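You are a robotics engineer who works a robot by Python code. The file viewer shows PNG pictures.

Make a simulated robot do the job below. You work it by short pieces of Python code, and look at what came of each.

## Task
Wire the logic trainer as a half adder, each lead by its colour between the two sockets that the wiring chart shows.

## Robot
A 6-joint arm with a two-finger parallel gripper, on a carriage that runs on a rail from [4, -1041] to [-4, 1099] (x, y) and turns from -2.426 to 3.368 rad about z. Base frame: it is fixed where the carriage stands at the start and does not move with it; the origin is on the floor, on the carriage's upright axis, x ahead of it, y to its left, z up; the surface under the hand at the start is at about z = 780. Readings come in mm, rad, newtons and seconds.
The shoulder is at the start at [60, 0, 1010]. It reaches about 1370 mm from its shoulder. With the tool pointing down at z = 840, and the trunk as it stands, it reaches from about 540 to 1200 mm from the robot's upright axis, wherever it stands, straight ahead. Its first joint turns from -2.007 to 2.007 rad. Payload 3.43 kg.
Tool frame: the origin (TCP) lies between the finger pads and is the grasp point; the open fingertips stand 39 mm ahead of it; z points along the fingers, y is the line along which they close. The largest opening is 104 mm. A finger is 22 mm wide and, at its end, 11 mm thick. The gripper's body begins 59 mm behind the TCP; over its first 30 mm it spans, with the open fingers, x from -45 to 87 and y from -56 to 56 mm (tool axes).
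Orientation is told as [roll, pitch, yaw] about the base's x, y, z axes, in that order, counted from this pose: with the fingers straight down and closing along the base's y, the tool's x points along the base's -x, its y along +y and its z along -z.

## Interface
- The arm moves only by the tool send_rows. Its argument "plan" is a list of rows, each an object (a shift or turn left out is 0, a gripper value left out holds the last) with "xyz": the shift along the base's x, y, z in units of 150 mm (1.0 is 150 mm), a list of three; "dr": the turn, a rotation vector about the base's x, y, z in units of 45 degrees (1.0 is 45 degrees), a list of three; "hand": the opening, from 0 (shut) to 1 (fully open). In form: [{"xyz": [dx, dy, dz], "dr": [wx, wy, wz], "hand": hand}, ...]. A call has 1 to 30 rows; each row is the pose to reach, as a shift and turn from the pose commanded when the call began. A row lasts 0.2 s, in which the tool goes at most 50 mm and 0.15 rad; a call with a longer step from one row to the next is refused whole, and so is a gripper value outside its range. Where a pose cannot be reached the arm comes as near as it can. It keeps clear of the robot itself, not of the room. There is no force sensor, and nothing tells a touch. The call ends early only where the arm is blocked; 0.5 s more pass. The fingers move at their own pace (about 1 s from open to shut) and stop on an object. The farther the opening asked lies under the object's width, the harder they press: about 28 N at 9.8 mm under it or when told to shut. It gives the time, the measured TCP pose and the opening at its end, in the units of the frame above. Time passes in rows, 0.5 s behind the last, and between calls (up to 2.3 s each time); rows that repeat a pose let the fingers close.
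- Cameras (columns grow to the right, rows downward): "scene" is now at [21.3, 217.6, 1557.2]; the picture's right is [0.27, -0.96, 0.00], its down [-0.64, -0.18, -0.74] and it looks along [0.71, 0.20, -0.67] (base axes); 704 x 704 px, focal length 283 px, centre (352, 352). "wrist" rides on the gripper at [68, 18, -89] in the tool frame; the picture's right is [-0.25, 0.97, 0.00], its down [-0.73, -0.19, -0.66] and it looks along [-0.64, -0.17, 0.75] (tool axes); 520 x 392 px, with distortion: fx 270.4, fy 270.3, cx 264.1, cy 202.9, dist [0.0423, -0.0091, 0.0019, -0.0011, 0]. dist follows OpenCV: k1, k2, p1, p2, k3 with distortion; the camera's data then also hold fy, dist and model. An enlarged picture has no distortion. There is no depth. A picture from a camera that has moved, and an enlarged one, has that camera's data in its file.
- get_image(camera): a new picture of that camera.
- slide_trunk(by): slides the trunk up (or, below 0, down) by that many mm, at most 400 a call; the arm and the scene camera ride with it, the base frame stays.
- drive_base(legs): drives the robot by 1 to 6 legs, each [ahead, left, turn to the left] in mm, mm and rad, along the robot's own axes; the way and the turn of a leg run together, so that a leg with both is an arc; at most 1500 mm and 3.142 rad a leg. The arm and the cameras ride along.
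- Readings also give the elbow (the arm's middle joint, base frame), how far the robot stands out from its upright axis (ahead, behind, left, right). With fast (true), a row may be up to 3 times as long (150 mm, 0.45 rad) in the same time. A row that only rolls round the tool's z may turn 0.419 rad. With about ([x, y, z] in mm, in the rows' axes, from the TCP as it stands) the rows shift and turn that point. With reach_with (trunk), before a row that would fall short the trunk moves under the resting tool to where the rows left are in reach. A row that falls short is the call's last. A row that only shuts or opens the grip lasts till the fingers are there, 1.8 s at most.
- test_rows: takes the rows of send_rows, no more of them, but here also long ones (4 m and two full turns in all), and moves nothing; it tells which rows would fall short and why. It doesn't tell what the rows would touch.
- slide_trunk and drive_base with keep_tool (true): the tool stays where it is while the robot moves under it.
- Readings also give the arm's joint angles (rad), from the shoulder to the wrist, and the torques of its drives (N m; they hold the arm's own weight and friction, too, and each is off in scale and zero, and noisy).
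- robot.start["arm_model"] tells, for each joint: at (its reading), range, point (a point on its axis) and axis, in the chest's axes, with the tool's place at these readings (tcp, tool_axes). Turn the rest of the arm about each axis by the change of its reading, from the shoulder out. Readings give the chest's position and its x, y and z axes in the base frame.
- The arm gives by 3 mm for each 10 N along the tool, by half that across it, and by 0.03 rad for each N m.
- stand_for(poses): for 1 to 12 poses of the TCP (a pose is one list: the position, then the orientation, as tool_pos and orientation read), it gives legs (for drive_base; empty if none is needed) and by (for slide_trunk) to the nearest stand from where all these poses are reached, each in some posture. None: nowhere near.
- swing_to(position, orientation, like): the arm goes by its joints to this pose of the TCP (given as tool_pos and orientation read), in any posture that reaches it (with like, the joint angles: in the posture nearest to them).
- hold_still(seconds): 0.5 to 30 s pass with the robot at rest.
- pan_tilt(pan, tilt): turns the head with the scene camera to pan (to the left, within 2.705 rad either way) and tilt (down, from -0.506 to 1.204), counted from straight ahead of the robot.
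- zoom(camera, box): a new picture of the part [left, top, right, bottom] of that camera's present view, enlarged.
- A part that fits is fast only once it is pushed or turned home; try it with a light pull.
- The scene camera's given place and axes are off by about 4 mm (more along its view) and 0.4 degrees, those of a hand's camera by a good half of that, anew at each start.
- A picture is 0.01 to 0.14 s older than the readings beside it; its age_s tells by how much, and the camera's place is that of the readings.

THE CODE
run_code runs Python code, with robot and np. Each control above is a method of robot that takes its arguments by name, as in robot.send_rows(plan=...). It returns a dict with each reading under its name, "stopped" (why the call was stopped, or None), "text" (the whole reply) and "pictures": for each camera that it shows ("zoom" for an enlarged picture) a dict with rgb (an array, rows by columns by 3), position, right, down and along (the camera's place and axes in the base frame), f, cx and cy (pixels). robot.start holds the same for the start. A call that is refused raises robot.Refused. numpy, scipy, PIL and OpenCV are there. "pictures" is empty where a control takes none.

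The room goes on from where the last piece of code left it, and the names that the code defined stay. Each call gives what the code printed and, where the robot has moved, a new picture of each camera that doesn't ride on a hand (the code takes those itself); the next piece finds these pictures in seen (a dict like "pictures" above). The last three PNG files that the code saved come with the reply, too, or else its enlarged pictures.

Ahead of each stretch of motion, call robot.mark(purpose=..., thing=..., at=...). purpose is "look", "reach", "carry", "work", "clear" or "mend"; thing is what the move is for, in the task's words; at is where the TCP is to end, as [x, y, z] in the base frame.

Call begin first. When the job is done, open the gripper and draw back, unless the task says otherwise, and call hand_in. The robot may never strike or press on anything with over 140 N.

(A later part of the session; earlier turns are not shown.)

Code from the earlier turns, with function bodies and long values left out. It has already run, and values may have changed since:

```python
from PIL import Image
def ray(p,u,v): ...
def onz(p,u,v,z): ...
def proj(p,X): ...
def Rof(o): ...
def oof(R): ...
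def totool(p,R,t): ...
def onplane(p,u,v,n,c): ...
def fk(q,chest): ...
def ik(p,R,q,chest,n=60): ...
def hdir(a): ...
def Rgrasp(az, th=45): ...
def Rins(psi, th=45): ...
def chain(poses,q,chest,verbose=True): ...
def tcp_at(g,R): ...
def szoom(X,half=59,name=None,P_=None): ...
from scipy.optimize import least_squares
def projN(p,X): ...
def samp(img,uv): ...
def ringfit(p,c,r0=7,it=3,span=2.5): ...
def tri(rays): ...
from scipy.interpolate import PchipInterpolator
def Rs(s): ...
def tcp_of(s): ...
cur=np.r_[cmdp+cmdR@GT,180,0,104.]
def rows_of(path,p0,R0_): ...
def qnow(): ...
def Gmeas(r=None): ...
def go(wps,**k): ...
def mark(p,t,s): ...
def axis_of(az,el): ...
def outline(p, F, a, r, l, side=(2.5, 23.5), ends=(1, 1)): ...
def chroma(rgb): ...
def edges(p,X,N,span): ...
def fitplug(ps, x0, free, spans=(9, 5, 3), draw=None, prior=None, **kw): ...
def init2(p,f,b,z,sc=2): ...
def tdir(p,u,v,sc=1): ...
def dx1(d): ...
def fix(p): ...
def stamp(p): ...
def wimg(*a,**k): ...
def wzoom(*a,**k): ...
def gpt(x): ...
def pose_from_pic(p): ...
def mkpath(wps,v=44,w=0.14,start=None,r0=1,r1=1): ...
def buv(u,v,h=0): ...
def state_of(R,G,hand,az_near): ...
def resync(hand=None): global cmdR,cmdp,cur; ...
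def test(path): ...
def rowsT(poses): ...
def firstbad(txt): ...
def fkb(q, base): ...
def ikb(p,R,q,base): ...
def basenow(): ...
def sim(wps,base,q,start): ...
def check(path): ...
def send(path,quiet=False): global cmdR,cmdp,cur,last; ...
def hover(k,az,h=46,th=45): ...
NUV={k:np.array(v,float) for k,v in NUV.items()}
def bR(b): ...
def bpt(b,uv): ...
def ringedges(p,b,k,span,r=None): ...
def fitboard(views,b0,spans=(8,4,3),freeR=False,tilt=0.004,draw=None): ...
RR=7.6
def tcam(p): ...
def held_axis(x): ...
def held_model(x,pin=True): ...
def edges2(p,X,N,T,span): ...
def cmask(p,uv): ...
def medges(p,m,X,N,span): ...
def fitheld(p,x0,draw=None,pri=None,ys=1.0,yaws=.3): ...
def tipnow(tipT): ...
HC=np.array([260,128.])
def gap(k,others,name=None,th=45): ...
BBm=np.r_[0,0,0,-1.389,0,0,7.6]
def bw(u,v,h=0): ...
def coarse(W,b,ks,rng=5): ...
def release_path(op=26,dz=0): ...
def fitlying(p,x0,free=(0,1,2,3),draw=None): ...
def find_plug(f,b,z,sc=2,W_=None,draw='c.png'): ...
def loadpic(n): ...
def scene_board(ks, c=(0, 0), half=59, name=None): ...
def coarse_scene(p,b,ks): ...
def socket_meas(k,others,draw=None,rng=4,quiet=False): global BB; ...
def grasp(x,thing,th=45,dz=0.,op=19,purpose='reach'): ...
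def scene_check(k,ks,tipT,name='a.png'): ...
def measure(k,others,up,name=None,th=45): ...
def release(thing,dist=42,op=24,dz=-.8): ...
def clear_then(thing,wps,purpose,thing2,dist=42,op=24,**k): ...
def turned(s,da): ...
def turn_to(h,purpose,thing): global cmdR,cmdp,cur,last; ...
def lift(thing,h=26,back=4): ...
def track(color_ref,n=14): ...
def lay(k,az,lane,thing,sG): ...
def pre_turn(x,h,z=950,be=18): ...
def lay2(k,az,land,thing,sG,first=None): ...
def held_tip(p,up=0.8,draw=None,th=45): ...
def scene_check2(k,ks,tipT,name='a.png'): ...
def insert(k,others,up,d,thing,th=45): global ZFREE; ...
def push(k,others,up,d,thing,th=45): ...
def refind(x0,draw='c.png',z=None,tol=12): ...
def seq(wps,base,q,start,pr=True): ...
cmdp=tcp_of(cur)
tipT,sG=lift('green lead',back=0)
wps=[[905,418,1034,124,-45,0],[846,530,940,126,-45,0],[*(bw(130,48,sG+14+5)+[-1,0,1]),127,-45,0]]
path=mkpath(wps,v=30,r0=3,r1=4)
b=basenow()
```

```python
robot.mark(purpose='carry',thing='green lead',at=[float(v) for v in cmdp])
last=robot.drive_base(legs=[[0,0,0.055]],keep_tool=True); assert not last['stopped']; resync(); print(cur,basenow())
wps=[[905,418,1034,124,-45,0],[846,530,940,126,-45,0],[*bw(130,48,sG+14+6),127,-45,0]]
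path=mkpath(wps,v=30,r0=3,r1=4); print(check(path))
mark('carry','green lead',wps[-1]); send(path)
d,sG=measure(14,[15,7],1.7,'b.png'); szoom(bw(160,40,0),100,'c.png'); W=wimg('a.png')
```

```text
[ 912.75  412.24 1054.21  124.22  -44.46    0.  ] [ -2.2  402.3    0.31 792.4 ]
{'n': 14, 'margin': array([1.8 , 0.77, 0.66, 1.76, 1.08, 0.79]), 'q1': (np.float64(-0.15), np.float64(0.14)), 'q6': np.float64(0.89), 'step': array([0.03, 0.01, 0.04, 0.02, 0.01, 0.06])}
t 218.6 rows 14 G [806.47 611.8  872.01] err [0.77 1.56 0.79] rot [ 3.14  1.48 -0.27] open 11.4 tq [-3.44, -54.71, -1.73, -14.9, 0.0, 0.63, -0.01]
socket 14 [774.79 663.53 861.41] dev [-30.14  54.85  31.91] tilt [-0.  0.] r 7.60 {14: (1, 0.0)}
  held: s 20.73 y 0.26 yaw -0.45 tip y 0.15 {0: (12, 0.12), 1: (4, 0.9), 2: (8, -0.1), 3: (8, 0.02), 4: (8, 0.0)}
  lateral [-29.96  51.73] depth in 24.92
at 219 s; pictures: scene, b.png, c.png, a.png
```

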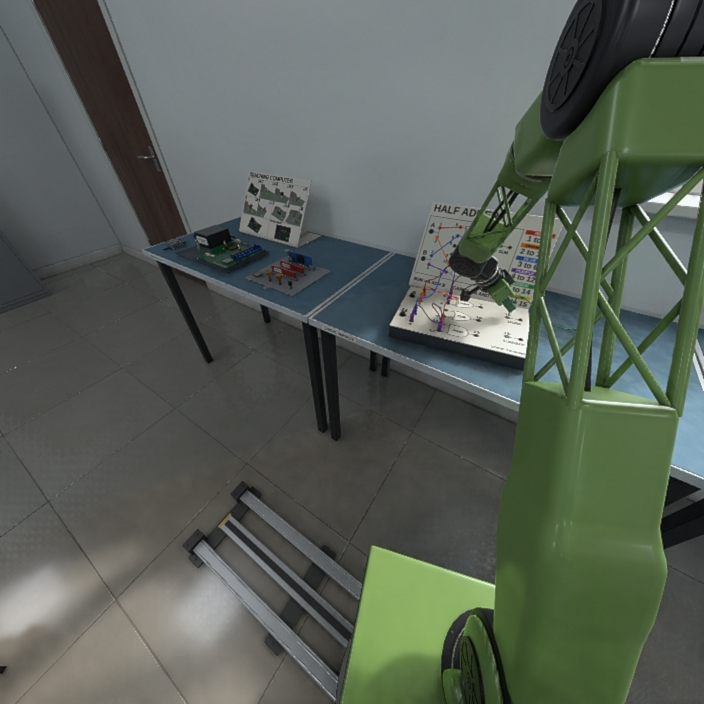

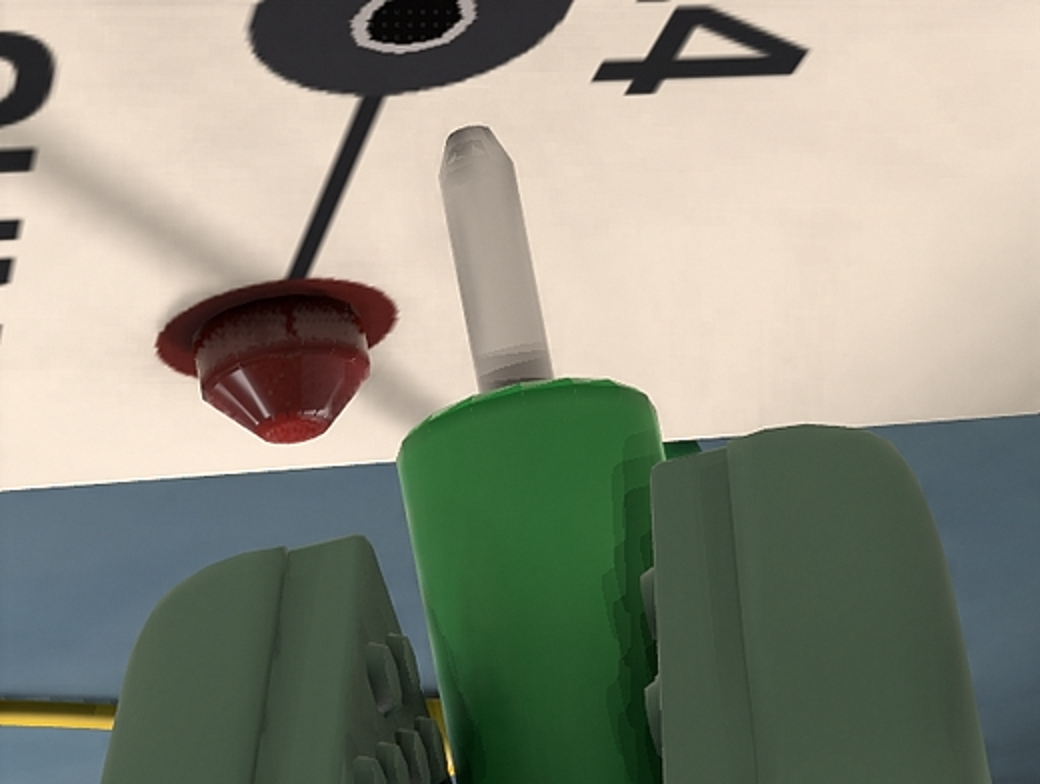

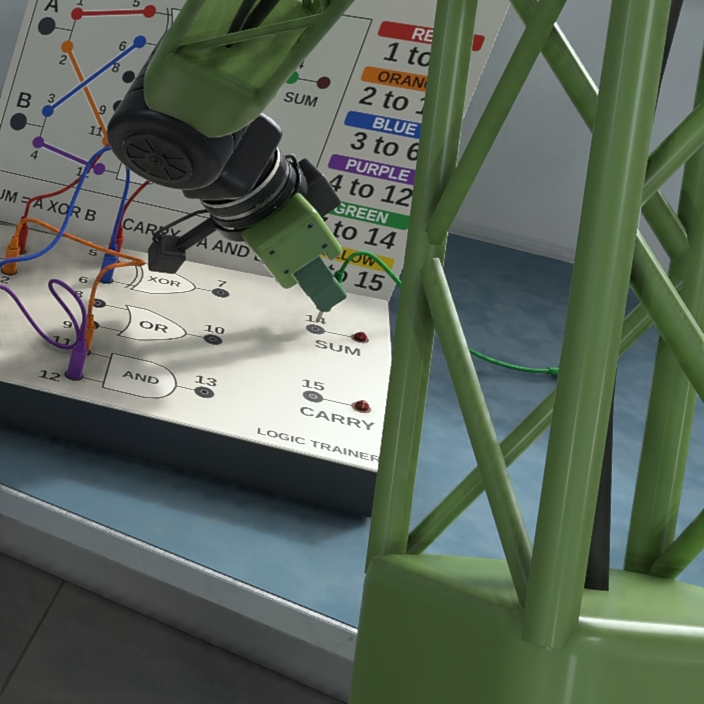

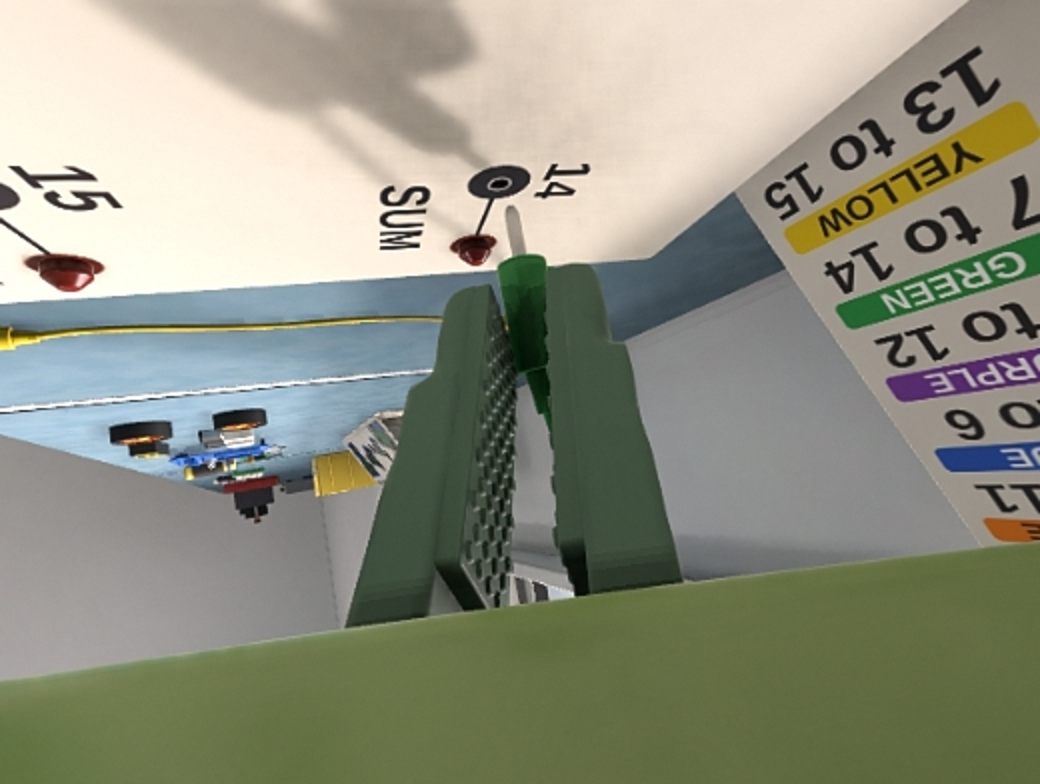

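```python
def fitboard(views,b0,spans=(8,4,3),freeR=False,tilt=0.004,draw=None):
    b=np.r_[b0[:6],RR]; k0=views[0][1]; c0=bpt(b,NUV[k0])[0]
    def unpack(w):
        z=np.r_[0,0,0,b0[3]+w[3]/100,w[4]/100,w[5]/100,RR+w[6]]; z[:3]=c0+w[:3]-bpt(z,NUV[k0])[0]; return z
    w=np.zeros(7)
    for sp in spans:
        obs=[(p,k,*ringedges(p,b,k,sp,b[6])) for p,k in views]
        def res(w):
            z=unpack(w); r=[((projN(p,bpt(z,NUV[k]+z[6]*n))-E)*V).sum(1)[ok] for p,k,n,E,V,ok in obs]
            return np.concatenate(r+[z[4:6]/tilt*.3,[w[3]/.5*.3],w[:3]/20*.3,[w[6]*(.01 if freeR else 100)]])
        w=least_squares(res,w,loss='soft_l1',f_scale=.4,diff_step=None).x; b=unpack(w)
    info={k:(int(ok.sum()),round(float(np.median(np.abs(((projN(p,bpt(b,NUV[k]+b[6]*n))-E)*V).sum(1)[ok]))),2) if ok.any() else None) for p,k,n,E,V,ok in obs}
    return b,info
_sm=socket_meas
def socket_meas(k,others,**kw):
    X,W=_sm(k,others,**kw); assert np.linalg.norm(X+Gmeas()-cur[:3]-bpt(BBm,NUV[k])[0])<6,'board fit strayed'; return X,W
d,sG=measure(14,[],1.7); tipT,sG=held_tip(wzoom(HC,50),1.7)
q,b,info=scene_board([14,15,13,10,7],(100,0),59); SOFF=b[:3]-BBm[:3]; print(SOFF,info)
scene_check2(14,[14,15,10,13],tipT)
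```

```text
socket 14 [804.15 609.9  829.64] dev [-0.79  1.21  0.13] tilt [ 1.54 -2.18] r 7.60 {14: (47, 0.26)}
  held: s 20.73 y 0.27 yaw -0.53 tip y 0.14 {0: (12, 1.08), 1: (4, 0.88), 2: (8, -0.0), 3: (8, 0.0), 4: (8, 0.02)}
  lateral [-0.59 -1.9 ] depth in -6.86
  held: s 20.73 y 0.27 yaw -0.50 tip y 0.14 {0: (12, 0.59), 1: (4, 0.92), 2: (8, -0.06), 3: (8, 0.02), 4: (8, -0.0)}
[-1.01  3.36  9.75] {14: (48, 0.13), 15: (48, 0.11), 13: (47, 0.17), 10: (48, 0.12), 7: (48, 0.17)}
at 219 s; pictures: a.png
```

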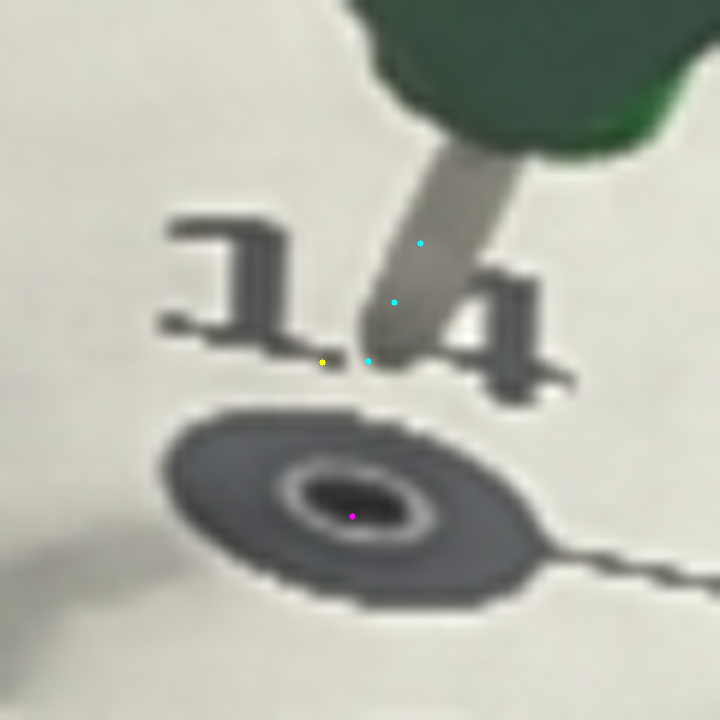

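```python
d,sG=measure(14,[],.9); tipT,sG=held_tip(wzoom(HC,50),.9); scene_check2(14,[14,15,10,13],tipT,'c.png')
insert(14,[],.9,d,'green lead')
```

```text
socket 14 [804.13 609.94 829.66] dev [-0.81  1.26  0.16] tilt [ 1.64 -1.88] r 7.60 {14: (47, 0.25)}
  held: s 21.04 y 0.14 yaw -0.36 tip y 0.05 {0: (12, 0.45), 1: (4, 0.7), 2: (8, -0.17), 3: (8, 0.03), 4: (8, -0.02)}
  lateral [-1.03 -1.16] depth in -6.52
  held: s 21.05 y 0.13 yaw -0.32 tip y 0.05 {0: (12, -0.07), 1: (4, 0.62), 2: (8, -0.16), 3: (8, 0.06), 4: (8, -0.04)}
t 219.6 rows 3 G [805.6  609.9  862.55] err [0.92 0.82 1.55] rot [ 2.39 -0.86  0.14] open 11.4 tq [-6.43, -55.19, -0.93, -13.26, 0.19, 0.31, -0.08]
socket 14 [804.34 609.72 828.91] dev [-0.45  0.3   0.16] tilt [ 1.61 -3.35] r 7.60 {14: (43, 0.22)}
  held: s 21.06 y 0.14 yaw -0.48 tip y 0.02 {0: (12, -0.12), 1: (4, 0.83), 2: (8, -0.01), 3: (8, 0.12), 4: (8, -0.15)}
  lateral [ 0.15 -0.18] depth in 2.96
t 220.5 rows 4 G [805.26 610.48 850.78] err [0.58 1.4  3.96] rot [-1.94 -6.75  1.28] open 11.4 tq [-5.17, -45.23, -1.31, -7.99, 2.55, -0.67, -0.56]
socket 14 [804.56 609.63 825.39] dev [-0.56  0.78 -0.96] tilt [ 0.9  -4.25] r 7.60 {14: (34, 0.17)}
  held: s 21.04 y 0.20 yaw 0.08 tip y 0.21 {0: (12, 0.12), 1: (4, 0.7), 2: (6, 0.07), 3: (1, 0.0)}
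  lateral [ 0.01 -0.24] depth in 13.61
overtravel 4.3
t 220.9 rows 1 G [805.32 610.5  850.79] err [ 0.64  1.42 -1.61] rot [-0.05 -0.93  1.73] open 11.4 tq [-6.83, -56.88, -0.75, -12.82, -0.19, 0.33, 0.34]
socket 14 [804.56 609.57 830.96] dev [-0.5   0.74 -0.95] tilt [ 0.87 -4.49] r 7.60 {14: (34, 0.17)}
  held: s 21.00 y 0.23 yaw 0.11 tip y 0.26 {0: (12, 0.1), 1: (4, 0.86), 2: (5, 0.11)}
  lateral [ 0.19 -0.39] depth in 13.57
at 221 s; pictures: scene, c.png, a.png, b.png
```

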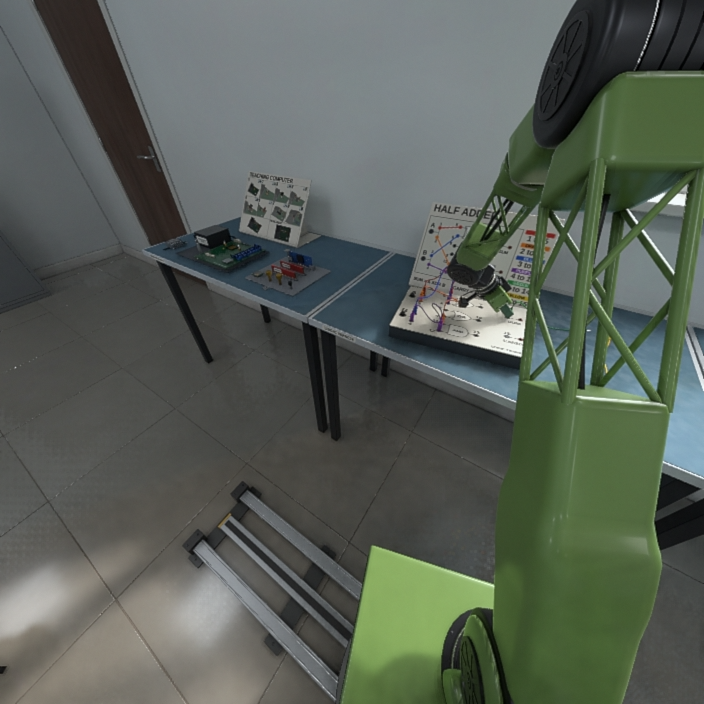

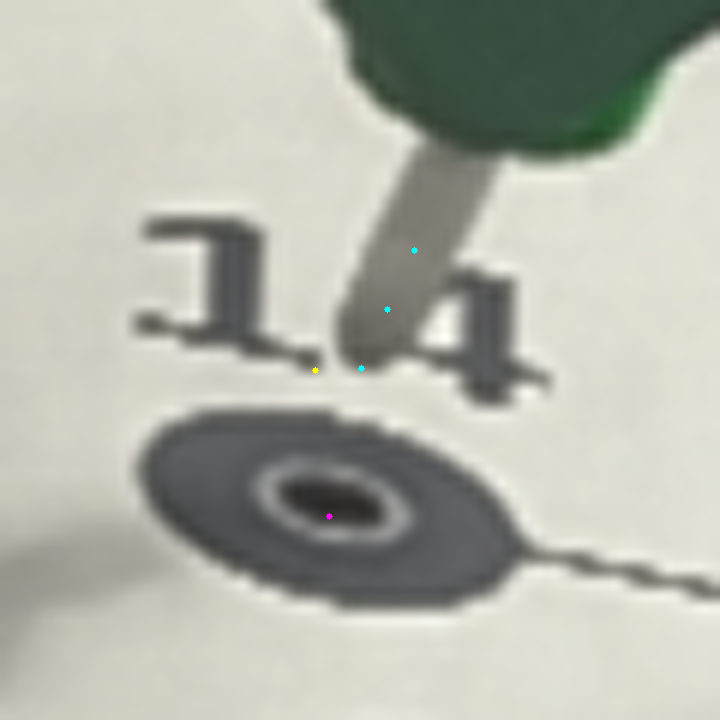

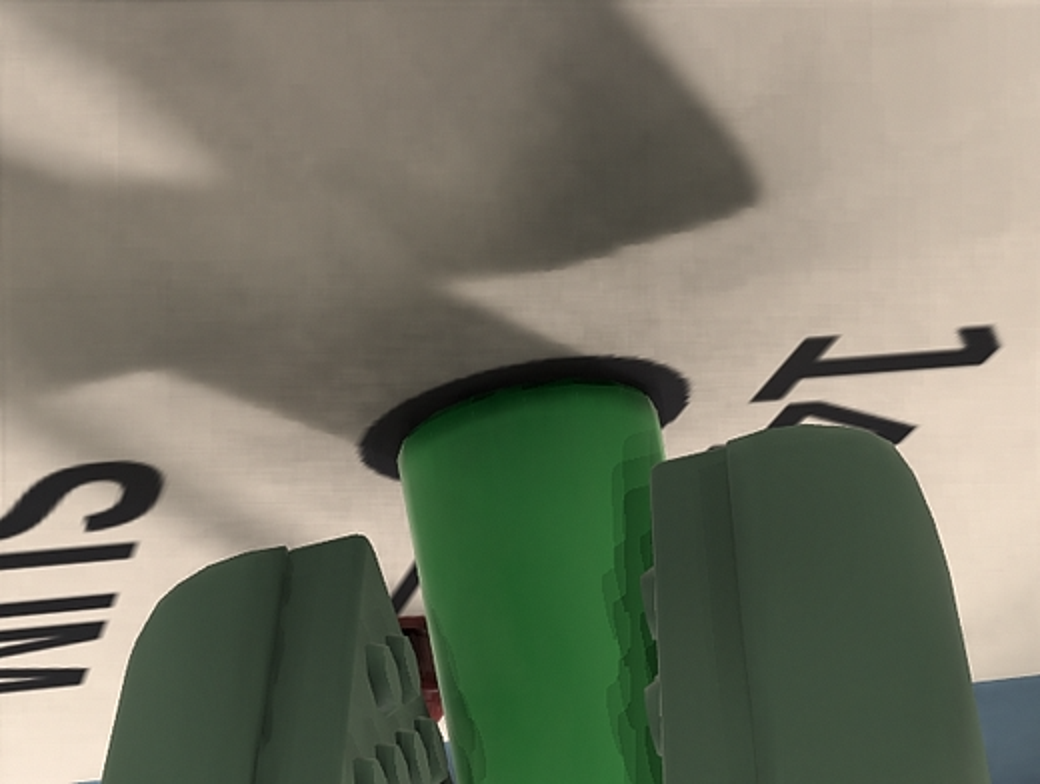

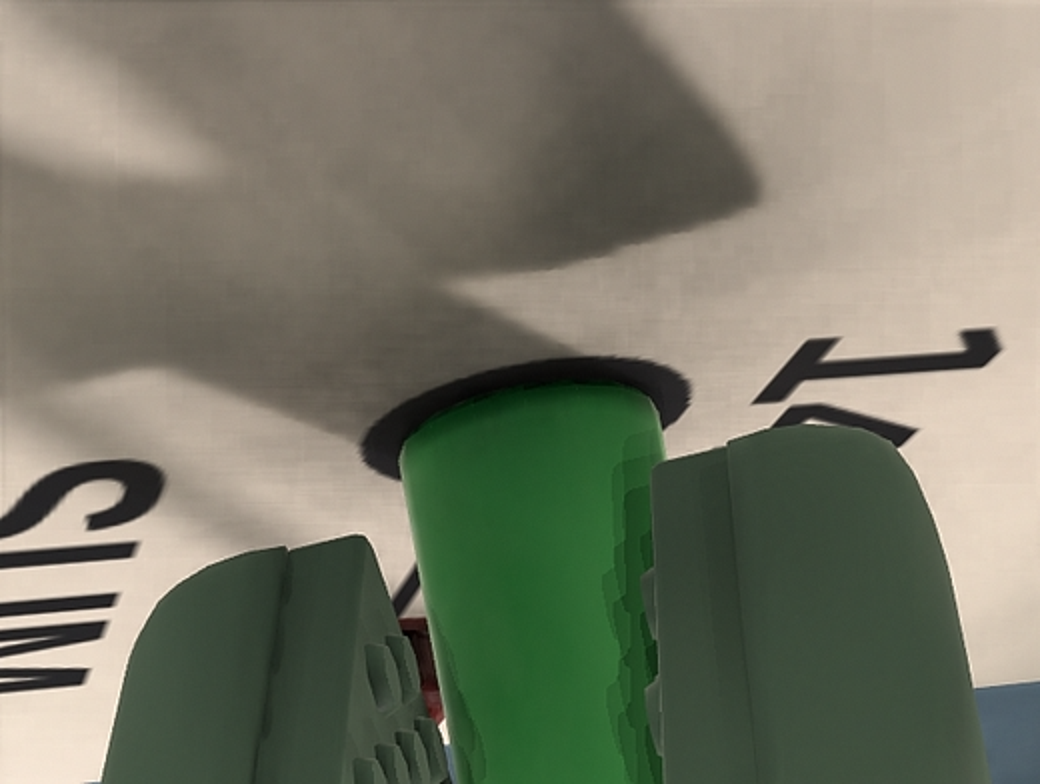

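```python
p=szoom(np.array([925,410,790.])+SOFF,59,'a.png'); p['position']=p['position']-SOFF; PG=p
for X in ([900,430,786],[920,400,786],[945,375,786],[950,332,786]): print(X,proj(p,X))
```

```text
[900, 430, 786] [300.91 372.29]
[920, 400, 786] [370.45 372.25]
[945, 375, 786] [428.87 363.94]
[950, 332, 786] [528.26 387.6 ]
at 221 s; pictures: a.png
```

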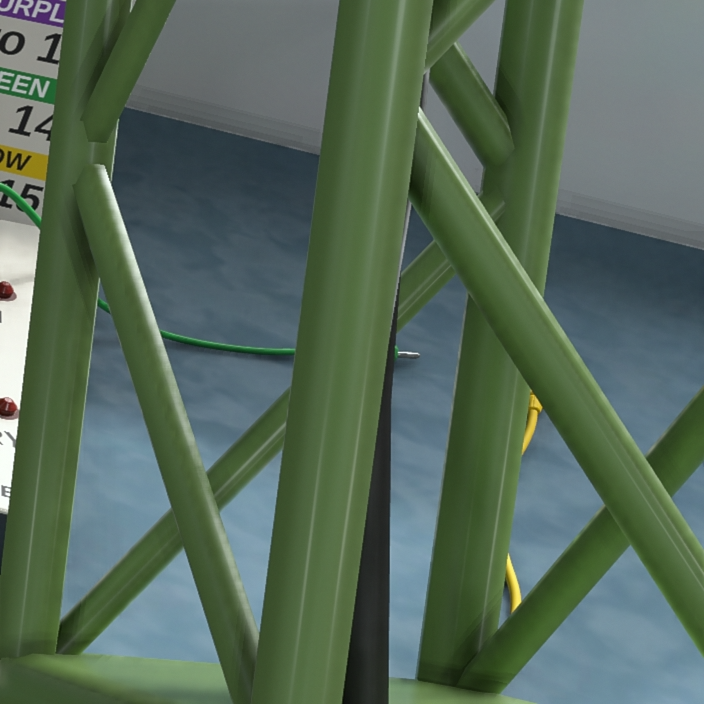

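```python
P=robot.get_image(camera='scene')['pictures']['scene']; Image.fromarray(P['rgb']).save('a.png')
p=szoom([820,480,800],110,'b.png',P)
Image.fromarray(PG['rgb']).save('c.png')
print(onz(PG,420,355,786),onz(PG,397,353,786),onz(PG,293,352,786))
```

```text
[951.22 379.13 786.  ] [946.55 389.25 786.  ] [917.29 434.8  786.  ]
at 221 s; pictures: a.png, b.png, c.png
```

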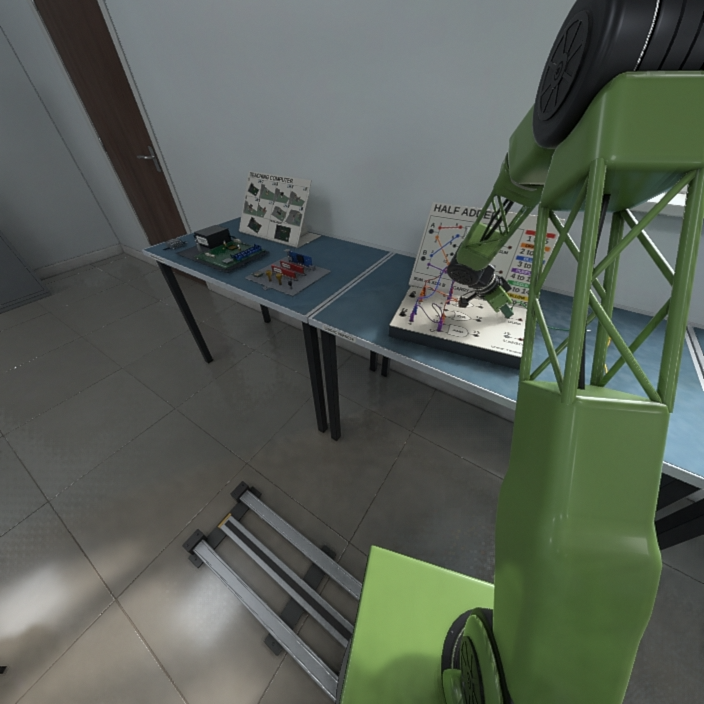

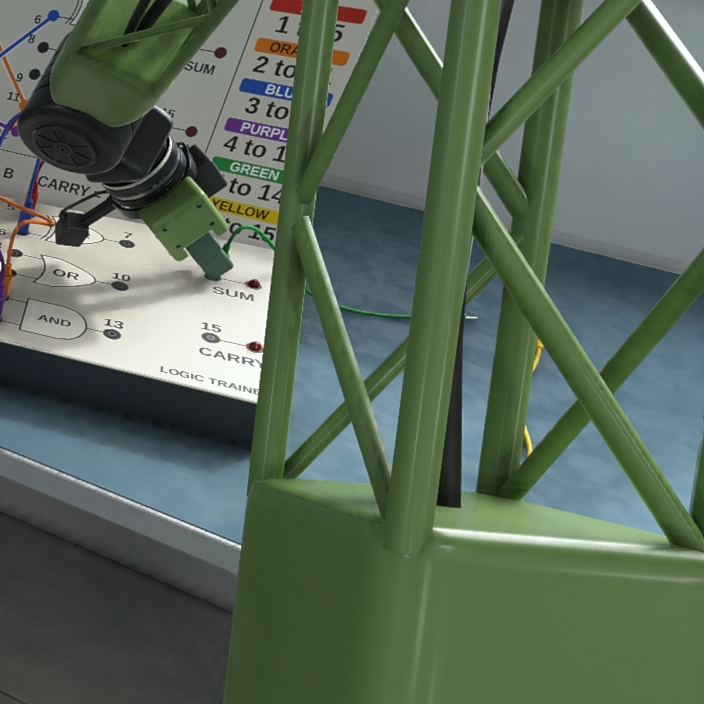

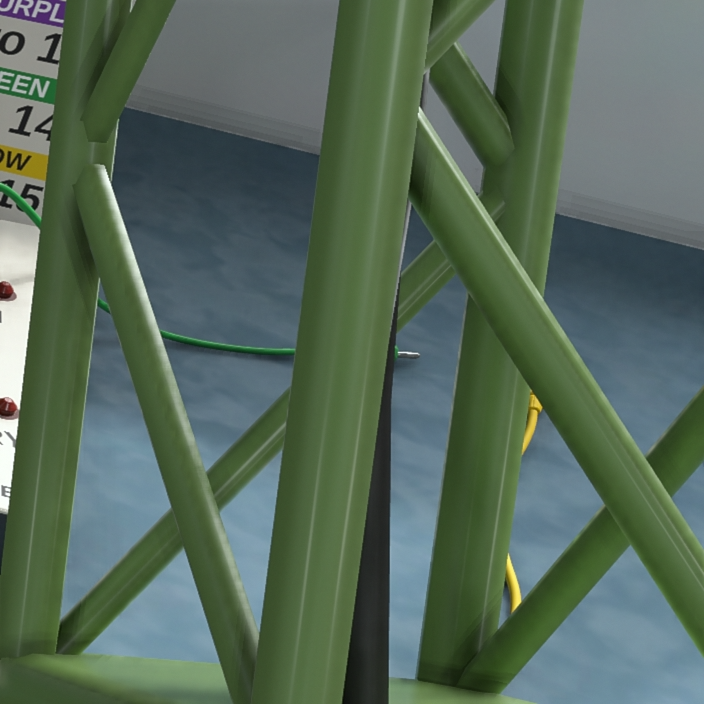

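```python
tip=onz(PG,420,355,786); x=np.r_[tip-14*hdir(301),301,0,6,26]; print(x,gpt(x))
s=cur.copy(); s[2]-=.8; s[5]=24
back=s.copy(); back[:3]+=hdir(127)*14+[0,0,42]; back[4]=-41
pre=[*(gpt(x)+[0,0,23]),x[3],45,26]
for wps in ([back,[815,585,950,165,-20,26],[880,490,925,250,22,26],[*(gpt(x)+hdir(121)*12+[0,0,60]),295,42,26],pre],):
    path=np.vstack([[s],mkpath(wps,start=s,r0=2,r1=2)]); print(check(path))
    q=qnow(); b=basenow()
    for p_ in path:
        q,e=ikb(tcp_of(p_),Rs(p_),q,b); print(p_.round(0),q.round(2))
```

```text
[944.01 391.13 786.   301.     0.     6.    26.  ] [933.35 408.88 786.  ]
{'n': 29, 'margin': array([1.79, 0.71, 0.64, 1.67, 0.72, 0.75]), 'q1': (np.float64(-0.16), np.float64(0.16)), 'q6': np.float64(0.62), 'step': array([0.04, 0.05, 0.06, 0.15, 0.1 , 0.27])}
[805. 609. 852. 127. -45.  24.] [-0.15  0.57  1.93 -1.13  0.88  2.26]
[802. 613. 865. 127. -44.  24.] [-0.15  0.55  1.92 -1.09  0.88  2.21]
[796. 620. 891. 127. -41.  24.] [-0.16  0.51  1.89 -1.    0.89  2.11]
[798. 616. 918. 132. -35.  24.] [-0.12  0.47  1.87 -0.86  0.82  1.89]
[802. 610. 931. 138. -32.  25.] [-0.09  0.44  1.87 -0.78  0.74  1.69]
[805. 603. 940. 146. -28.  25.] [-0.05  0.41  1.87 -0.67  0.68  1.46]
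[809. 597. 946. 153. -25.  26.] [-0.02  0.4   1.86 -0.55  0.64  1.21]
[812. 590. 949. 160. -22.  26.] [ 0.02  0.39  1.85 -0.4   0.62  0.94]
[816. 583. 950. 167. -19.  26.] [ 0.05  0.4   1.82 -0.26  0.64  0.67]
[820. 576. 950. 174. -15.  26.] [ 0.08  0.41  1.79 -0.14  0.69  0.43]
[825. 569. 949. 181. -12.  26.] [ 0.11  0.43  1.75 -0.05  0.76  0.22]
[830. 562. 948. 188.  -8.  26.] [ 0.13  0.45  1.71 -0.01  0.84  0.05]
[835. 554. 947. 195.  -5.  26.] [ 0.14  0.47  1.67  0.01  0.92 -0.1 ]
[840. 547. 945. 202.  -1.  26.] [ 0.16  0.49  1.63  0.    1.   -0.23]
[845. 539. 943. 209.   2.  26.] [ 0.16  0.52  1.58 -0.02  1.08 -0.35]
[851. 531. 940. 216.   6.  26.] [ 0.16  0.54  1.54 -0.05  1.15 -0.46]
[857. 523. 938. 223.   9.  26.] [ 0.16  0.56  1.51 -0.1   1.2  -0.56]
[863. 515. 935. 230.  13.  26.] [ 0.16  0.58  1.48 -0.15  1.24 -0.66]
[869. 506. 931. 237.  16.  26.] [ 0.15  0.6   1.46 -0.22  1.27 -0.76]
[875. 497. 928. 244.  19.  26.] [ 0.15  0.61  1.45 -0.29  1.28 -0.85]
[881. 488. 924. 252.  23.  26.] [ 0.14  0.62  1.45 -0.36  1.28 -0.94]
[888. 478. 918. 259.  26.  26.] [ 0.14  0.63  1.47 -0.44  1.25 -1.01]
[896. 467. 910. 266.  29.  26.] [ 0.13  0.64  1.49 -0.53  1.2  -1.08]
[904. 455. 899. 273.  32.  26.] [ 0.13  0.64  1.53 -0.62  1.14 -1.13]
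[911. 444. 885. 280.  35.  26.] [ 0.13  0.64  1.57 -0.73  1.06 -1.17]
[919. 432. 868. 288.  39.  26.] [ 0.14  0.65  1.62 -0.85  0.97 -1.17]
[927. 420. 847. 295.  42.  26.] [ 0.15  0.65  1.68 -1.    0.87 -1.14]
[931. 412. 823. 299.  44.  26.] [ 0.15  0.67  1.73 -1.13  0.81 -1.07]
[933. 409. 809. 301.  45.  26.] [ 0.16  0.68  1.75 -1.2   0.78 -1.03]
at 221 s; pictures: none, as the robot has not moved
```

```python
path[3:,5]=26; path[:3,5]=24
mark('clear','green lead',path[2]); send(path[:3])
mark('reach','green lead',path[-1]); send(path[3:])
W=wimg('a.png')
P=robot.get_image(camera='scene')['pictures']['scene']; p=szoom([820,560,830],80,'b.png',P)
```

```text
t 222.2 rows 3 G [795.22 623.01 892.52] err [-1.16  2.91  1.09] rot [-1.08  4.84  0.06] open 23.5 tq [-5.19, -55.99, 0.08, -14.23, -0.17, 0.72, 0.07]
t 227.8 rows 26 G [932.86 409.62 807.18] err [-0.49  0.75 -1.82] rot [ 0.57 -2.13 -1.73] open 25.6 tq [-1.2, -65.33, 0.26, -12.9, -0.29, 0.44, -0.16]
at 228 s; pictures: scene, a.png, b.png
```

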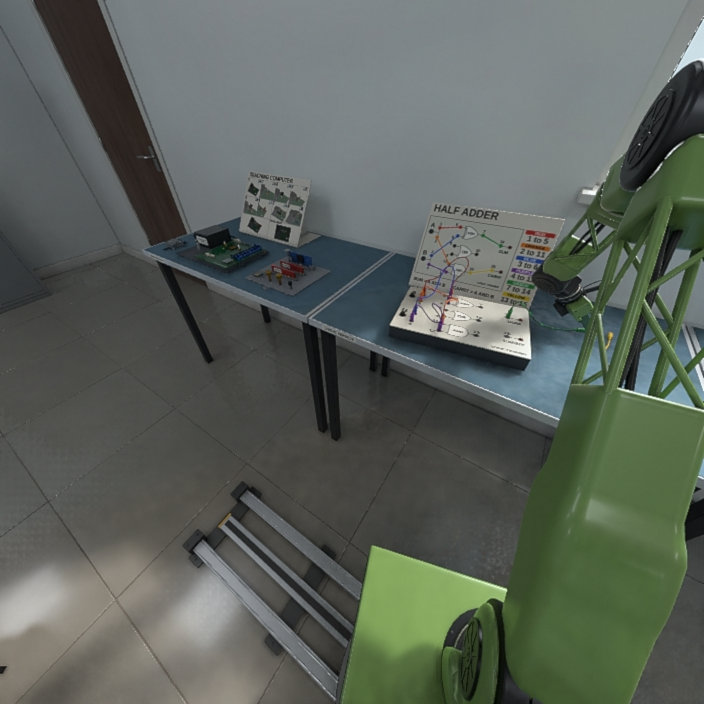

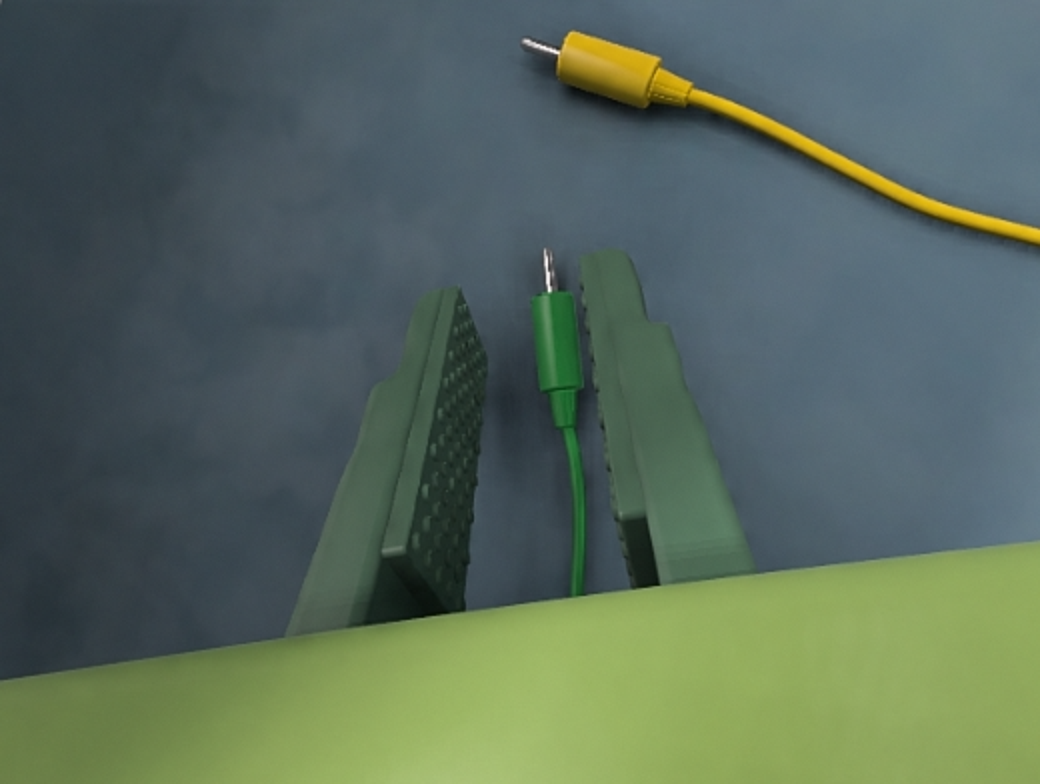

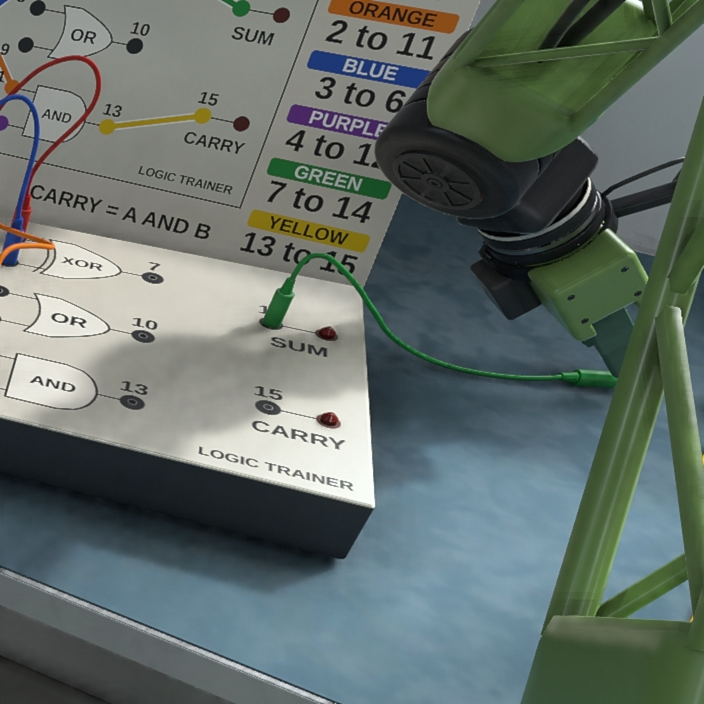

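```python
x0=init2(W,(552,294),(561,388),786); print(x0)
x=refind(x0,'c.png'); print(x,gpt(x),cur)
xy0=init2(W,(563,53),(652,82),786); print('yellow far',xy0)
for u in [(690,95),(800,143),(900,195),(1038,236)]: print(onz(W,u[0]/2,u[1]/2,782))
```

```text
[np.float64(940.0051371998987), np.float64(390.387801703887), np.float64(786.0), np.float64(295.6673138462549), 0, 6.0, 26.0]
plug [939.31 391.46 786.99 296.15   0.     6.    26.  ] res 0.22 n 40 uv [369.33 139.85 -43.31]
[939.31 391.46 786.99 296.15   0.     6.    26.  ] [930.19 410.04 786.99] [933.35 408.88 809.   301.    45.    26.  ]
yellow far [np.float64(960.5207284673921), np.float64(325.8434910624524), np.float64(786.0), np.float64(355.4810591511296), 0, 6.0, 26.0]
[923.37 326.63 782.  ]
[891.87 332.37 782.  ]
[864.84 339.39 782.  ]
[833.37 341.3  782.  ]
at 228 s; pictures: c.png
```

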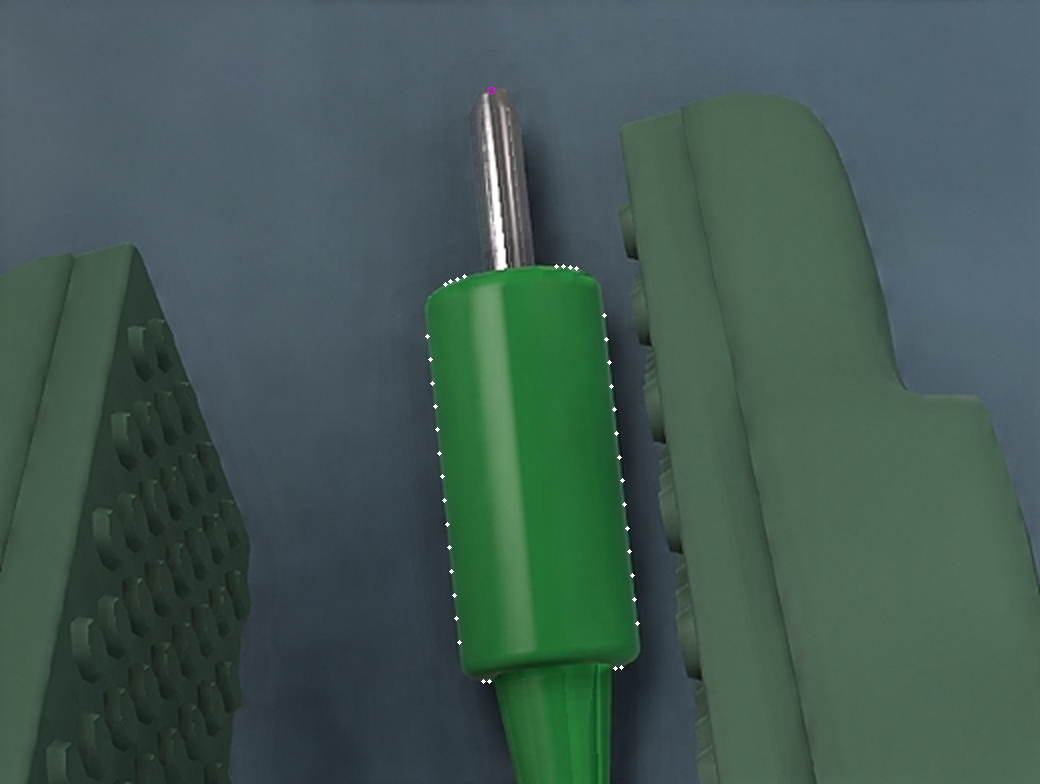

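```python
grasp(x,'green lead',dz=-1.5)
tipT,sG=lift('green lead')
print(tipT,sG)
```

```text
t 229.5 rows 5 G [931.24 410.96 785.81] err [1.06 0.91 0.32] rot [-2.28 -5.82 -0.01] open 12.1 tq [-4.59, -64.61, -1.38, -13.77, 0.13, 0.39, -0.16]
t 230.6 rows 3 G [927.42 414.39 811.29] err [-1.    0.75 -0.2 ] rot [-0.78 -4.32  1.28] open 12.1 tq [-4.71, -64.86, -1.01, -14.96, -0.32, 0.5, -0.04]
  held: s 19.58 y 0.20 yaw -0.29 tip y 0.13 {0: (12, 0.22), 2: (8, 0.05), 3: (8, -0.08), 4: (8, 0.25)}
[17.31  0.13 41.53] 19.57968840668878
at 231 s; pictures: scene, a.png
```

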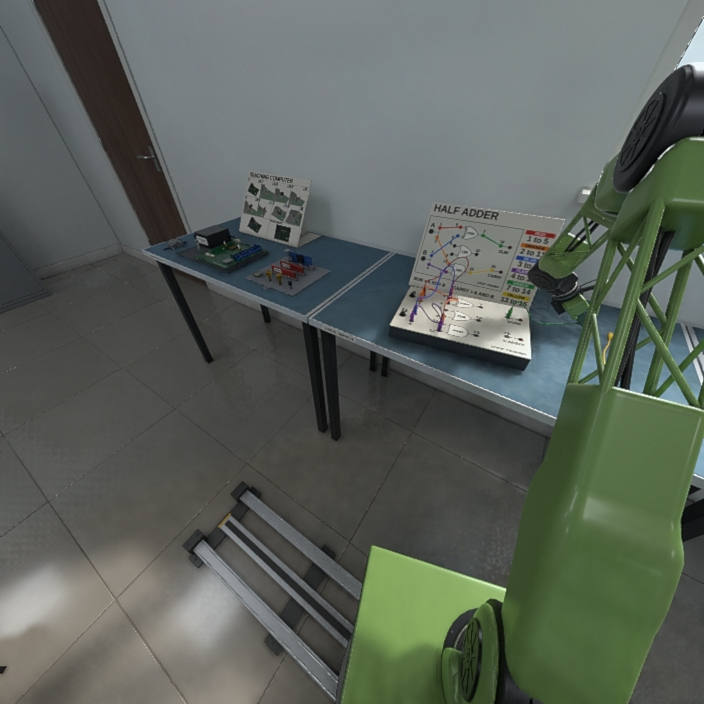

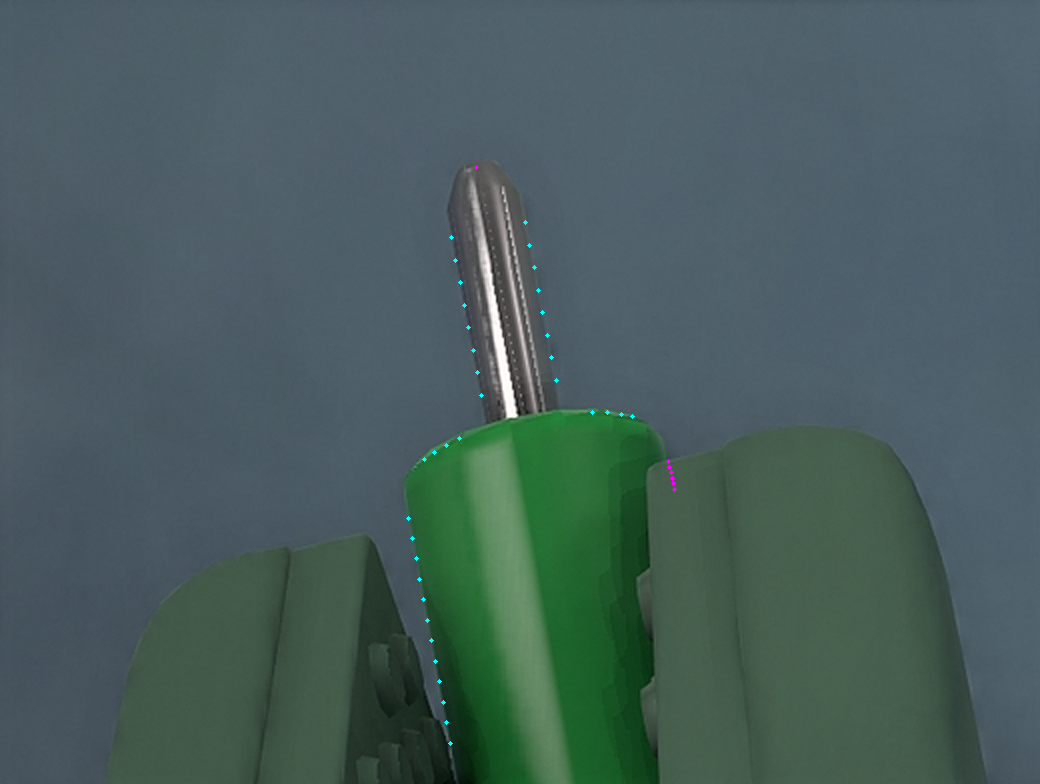

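```python
hov=[*bw(50,76,sG+14+5.5),180,-45,0]
wps=[[*bw(300,95,40),275,32,0],[*bw(225,20,95),240,12,0],[*bw(110,0,112),182,-20,0],[*bw(58,55,80),177,-42,0],hov]
path=mkpath(wps,r0=1,r1=2); print(check(path))
q=qnow(); b=basenow()
for p_ in path:
    q,e=ikb(tcp_of(p_),Rs(p_),q,b); R=Rs(p_); tp=tcp_of(p_)
    print(p_.round(0),q.round(2),'G',((p_[:3]-BBm[:3])@bR(BBm)).round(0),'cam',((tp+R@[68,18,-89]-BBm[:3])@bR(BBm)).round(0))
```

```text
{'n': 22, 'margin': array([1.81, 0.65, 0.5 , 0.86, 0.87, 0.66]), 'q1': (np.float64(-0.12), np.float64(0.15)), 'q6': np.float64(0.3), 'step': array([0.05, 0.05, 0.05, 0.64, 0.13, 0.67])}
[921. 420. 822. 293.  43.   0.] [ 0.14  0.68  1.7  -1.04  0.88 -1.05] G [338. 127.  -8.] cam [324. 106. 122.]
[907. 432. 843. 286.  39.   0.] [ 0.13  0.66  1.66 -0.87  0.95 -1.1 ] G [324. 116.  13.] cam [317.  97. 143.]
[892. 444. 861. 279.  34.   0.] [ 0.13  0.64  1.63 -0.73  1.02 -1.11] G [309. 103.  31.] cam [310.  85. 162.]
[876. 456. 876. 272.  30.   0.] [ 0.13  0.62  1.61 -0.61  1.07 -1.09] G [294.  89.  46.] cam [302.  70. 176.]
[857. 468. 890. 265.  26.   0.] [ 0.14  0.59  1.61 -0.5   1.11 -1.05] G [279.  73.  60.] cam [293.  50. 189.]
[837. 480. 903. 258.  22.   0.] [ 0.14  0.57  1.62 -0.4   1.13 -0.99] G [264.  55.  73.] cam [283.  27. 200.]
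[817. 492. 914. 251.  18.   0.] [ 0.14  0.53  1.65 -0.31  1.14 -0.92] G [249.  38.  84.] cam [272.   4. 209.]
[802. 504. 922. 245.  15.   0.] [ 0.14  0.51  1.67 -0.23  1.12 -0.84] G [234.  25.  92.] cam [260. -16. 214.]
[793. 516. 927. 238.  11.   0.] [ 0.15  0.49  1.69 -0.16  1.09 -0.76] G [220.  18.  96.] cam [247. -32. 216.]
[785. 527. 930. 230.   7.   0.] [ 0.15  0.47  1.72 -0.1   1.06 -0.66] G [208.  13.  99.] cam [233. -45. 215.]
[779. 538. 933. 223.   4.   0.] [ 0.14  0.45  1.74 -0.05  1.01 -0.55] G [196.   9. 102.] cam [217. -58. 215.]
[773. 549. 935. 215.   1.   0.] [ 0.14  0.43  1.77 -0.01  0.96 -0.44] G [185.   5. 105.] cam [199. -69. 214.]
[768. 559. 937. 208.  -2.   0.] [ 0.13  0.41  1.8   0.01  0.9  -0.31] G [173.   2. 107.] cam [180. -78. 212.]
[763. 571. 939. 201.  -5.   0.] [ 0.11  0.39  1.84  0.02  0.83 -0.17] G [161.  -1. 109.] cam [158. -87. 209.]
[759. 584. 941. 194.  -9.   0.] [ 0.08  0.37  1.87  0.    0.75 -0.01] G [147.  -2. 110.] cam [134. -94. 205.]
[756. 600. 942. 187. -13.   0.] [ 0.05  0.35  1.91 -0.05  0.65  0.17] G [131.  -3. 111.] cam [108. -99. 199.]
[755. 620. 942. 182. -20.   0.] [ 0.    0.33  1.96 -0.18  0.52  0.41] G [111.  -0. 112.] cam [  78. -103.  188.]
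[763. 641. 938. 180. -27.   0.] [-0.04  0.34  2.   -0.44  0.39  0.73] G [ 92.  11. 108.] cam [ 52. -99. 169.]
[779. 662. 928. 178. -35.   0.] [-0.09  0.36  2.03 -0.94  0.3   1.28] G [74. 31. 98.] cam [ 30. -85. 143.]
[801. 684. 908. 177. -42.   0.] [-0.12  0.42  2.05 -1.58  0.32  1.96] G [57. 57. 78.] cam [ 10. -63. 106.]
[813. 691. 883. 179. -44.   0.] [-0.12  0.46  2.06 -1.88  0.33  2.23] G [52. 70. 52.] cam [  8. -52.  76.]
[819. 694. 869. 180. -45.   0.] [-0.12  0.48  2.07 -2.    0.33  2.34] G [50. 76. 39.] cam [  9. -48.  62.]
at 231 s; pictures: none, as the robot has not moved
```

```python
def smooth(path,maxstep=.36):
    # resample so that no joint steps more than maxstep per row
    P_=np.vstack([cur,path]); f=PchipInterpolator(np.arange(len(P_)),P_); tt=np.linspace(0,len(path),len(path)*6+1); X=f(tt)
    q=qnow(); b=basenow(); qs=[]
    for s in X: q,e=ikb(tcp_of(s),Rs(s),q,b); qs.append(q)
    dq=np.abs(np.diff(qs,axis=0)).max(1); c=np.r_[0,np.cumsum(np.maximum(np.diff(tt),dq/maxstep))]
    n=int(np.ceil(c[-1]-1e-6)); out=f(np.interp(np.arange(1,n+1)/n*c[-1],c,tt)); out[-1]=path[-1]; return out
hov=[*bw(50,76,sG+14+5.5),178,-45,0]
wps=[[*bw(300,95,40),275,32,0],[*bw(225,20,95),240,12,0],[*bw(110,0,112),178,-18,0],[*bw(58,55,80),172,-42,0],hov]
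path=smooth(mkpath(wps,r0=1,r1=2)); print(check(path))
mark('carry','green lead',hov); send(path)
W=wimg('b.png')
up=1.2
d,sG=measure(7,[],up,'c.png')
P=robot.get_image(camera='scene')['pictures']['scene']; p=szoom(bw(40,20,40),70,'a.png',P)
```

```text
{'n': 24, 'margin': array([1.81, 0.65, 0.5 , 0.93, 0.87, 0.7 ]), 'q1': (np.float64(-0.14), np.float64(0.15)), 'q6': np.float64(0.35), 'step': array([0.05, 0.04, 0.04, 0.34, 0.11, 0.36])}
t 236.0 rows 24 G [816.09 695.44 870.21] err [-2.69  1.45  0.83] rot [ 1.54  3.34 -2.68] open 12.1 tq [-5.66, -51.16, -1.74, -14.15, 0.4, 0.82, -0.07]
socket 7 [819.63 693.04 829.93] dev [-1.84  0.51  0.47] tilt [-0.59 -0.11] r 7.60 {7: (46, 0.31)}
  held: s 19.42 y 0.27 yaw -0.57 tip y 0.13 {0: (12, 0.33), 2: (8, -0.05), 3: (8, -0.12), 4: (8, 0.17)}
  lateral [ 2.15 -1.17] depth in -6.03
at 236 s; pictures: scene, b.png, c.png, a.png
```

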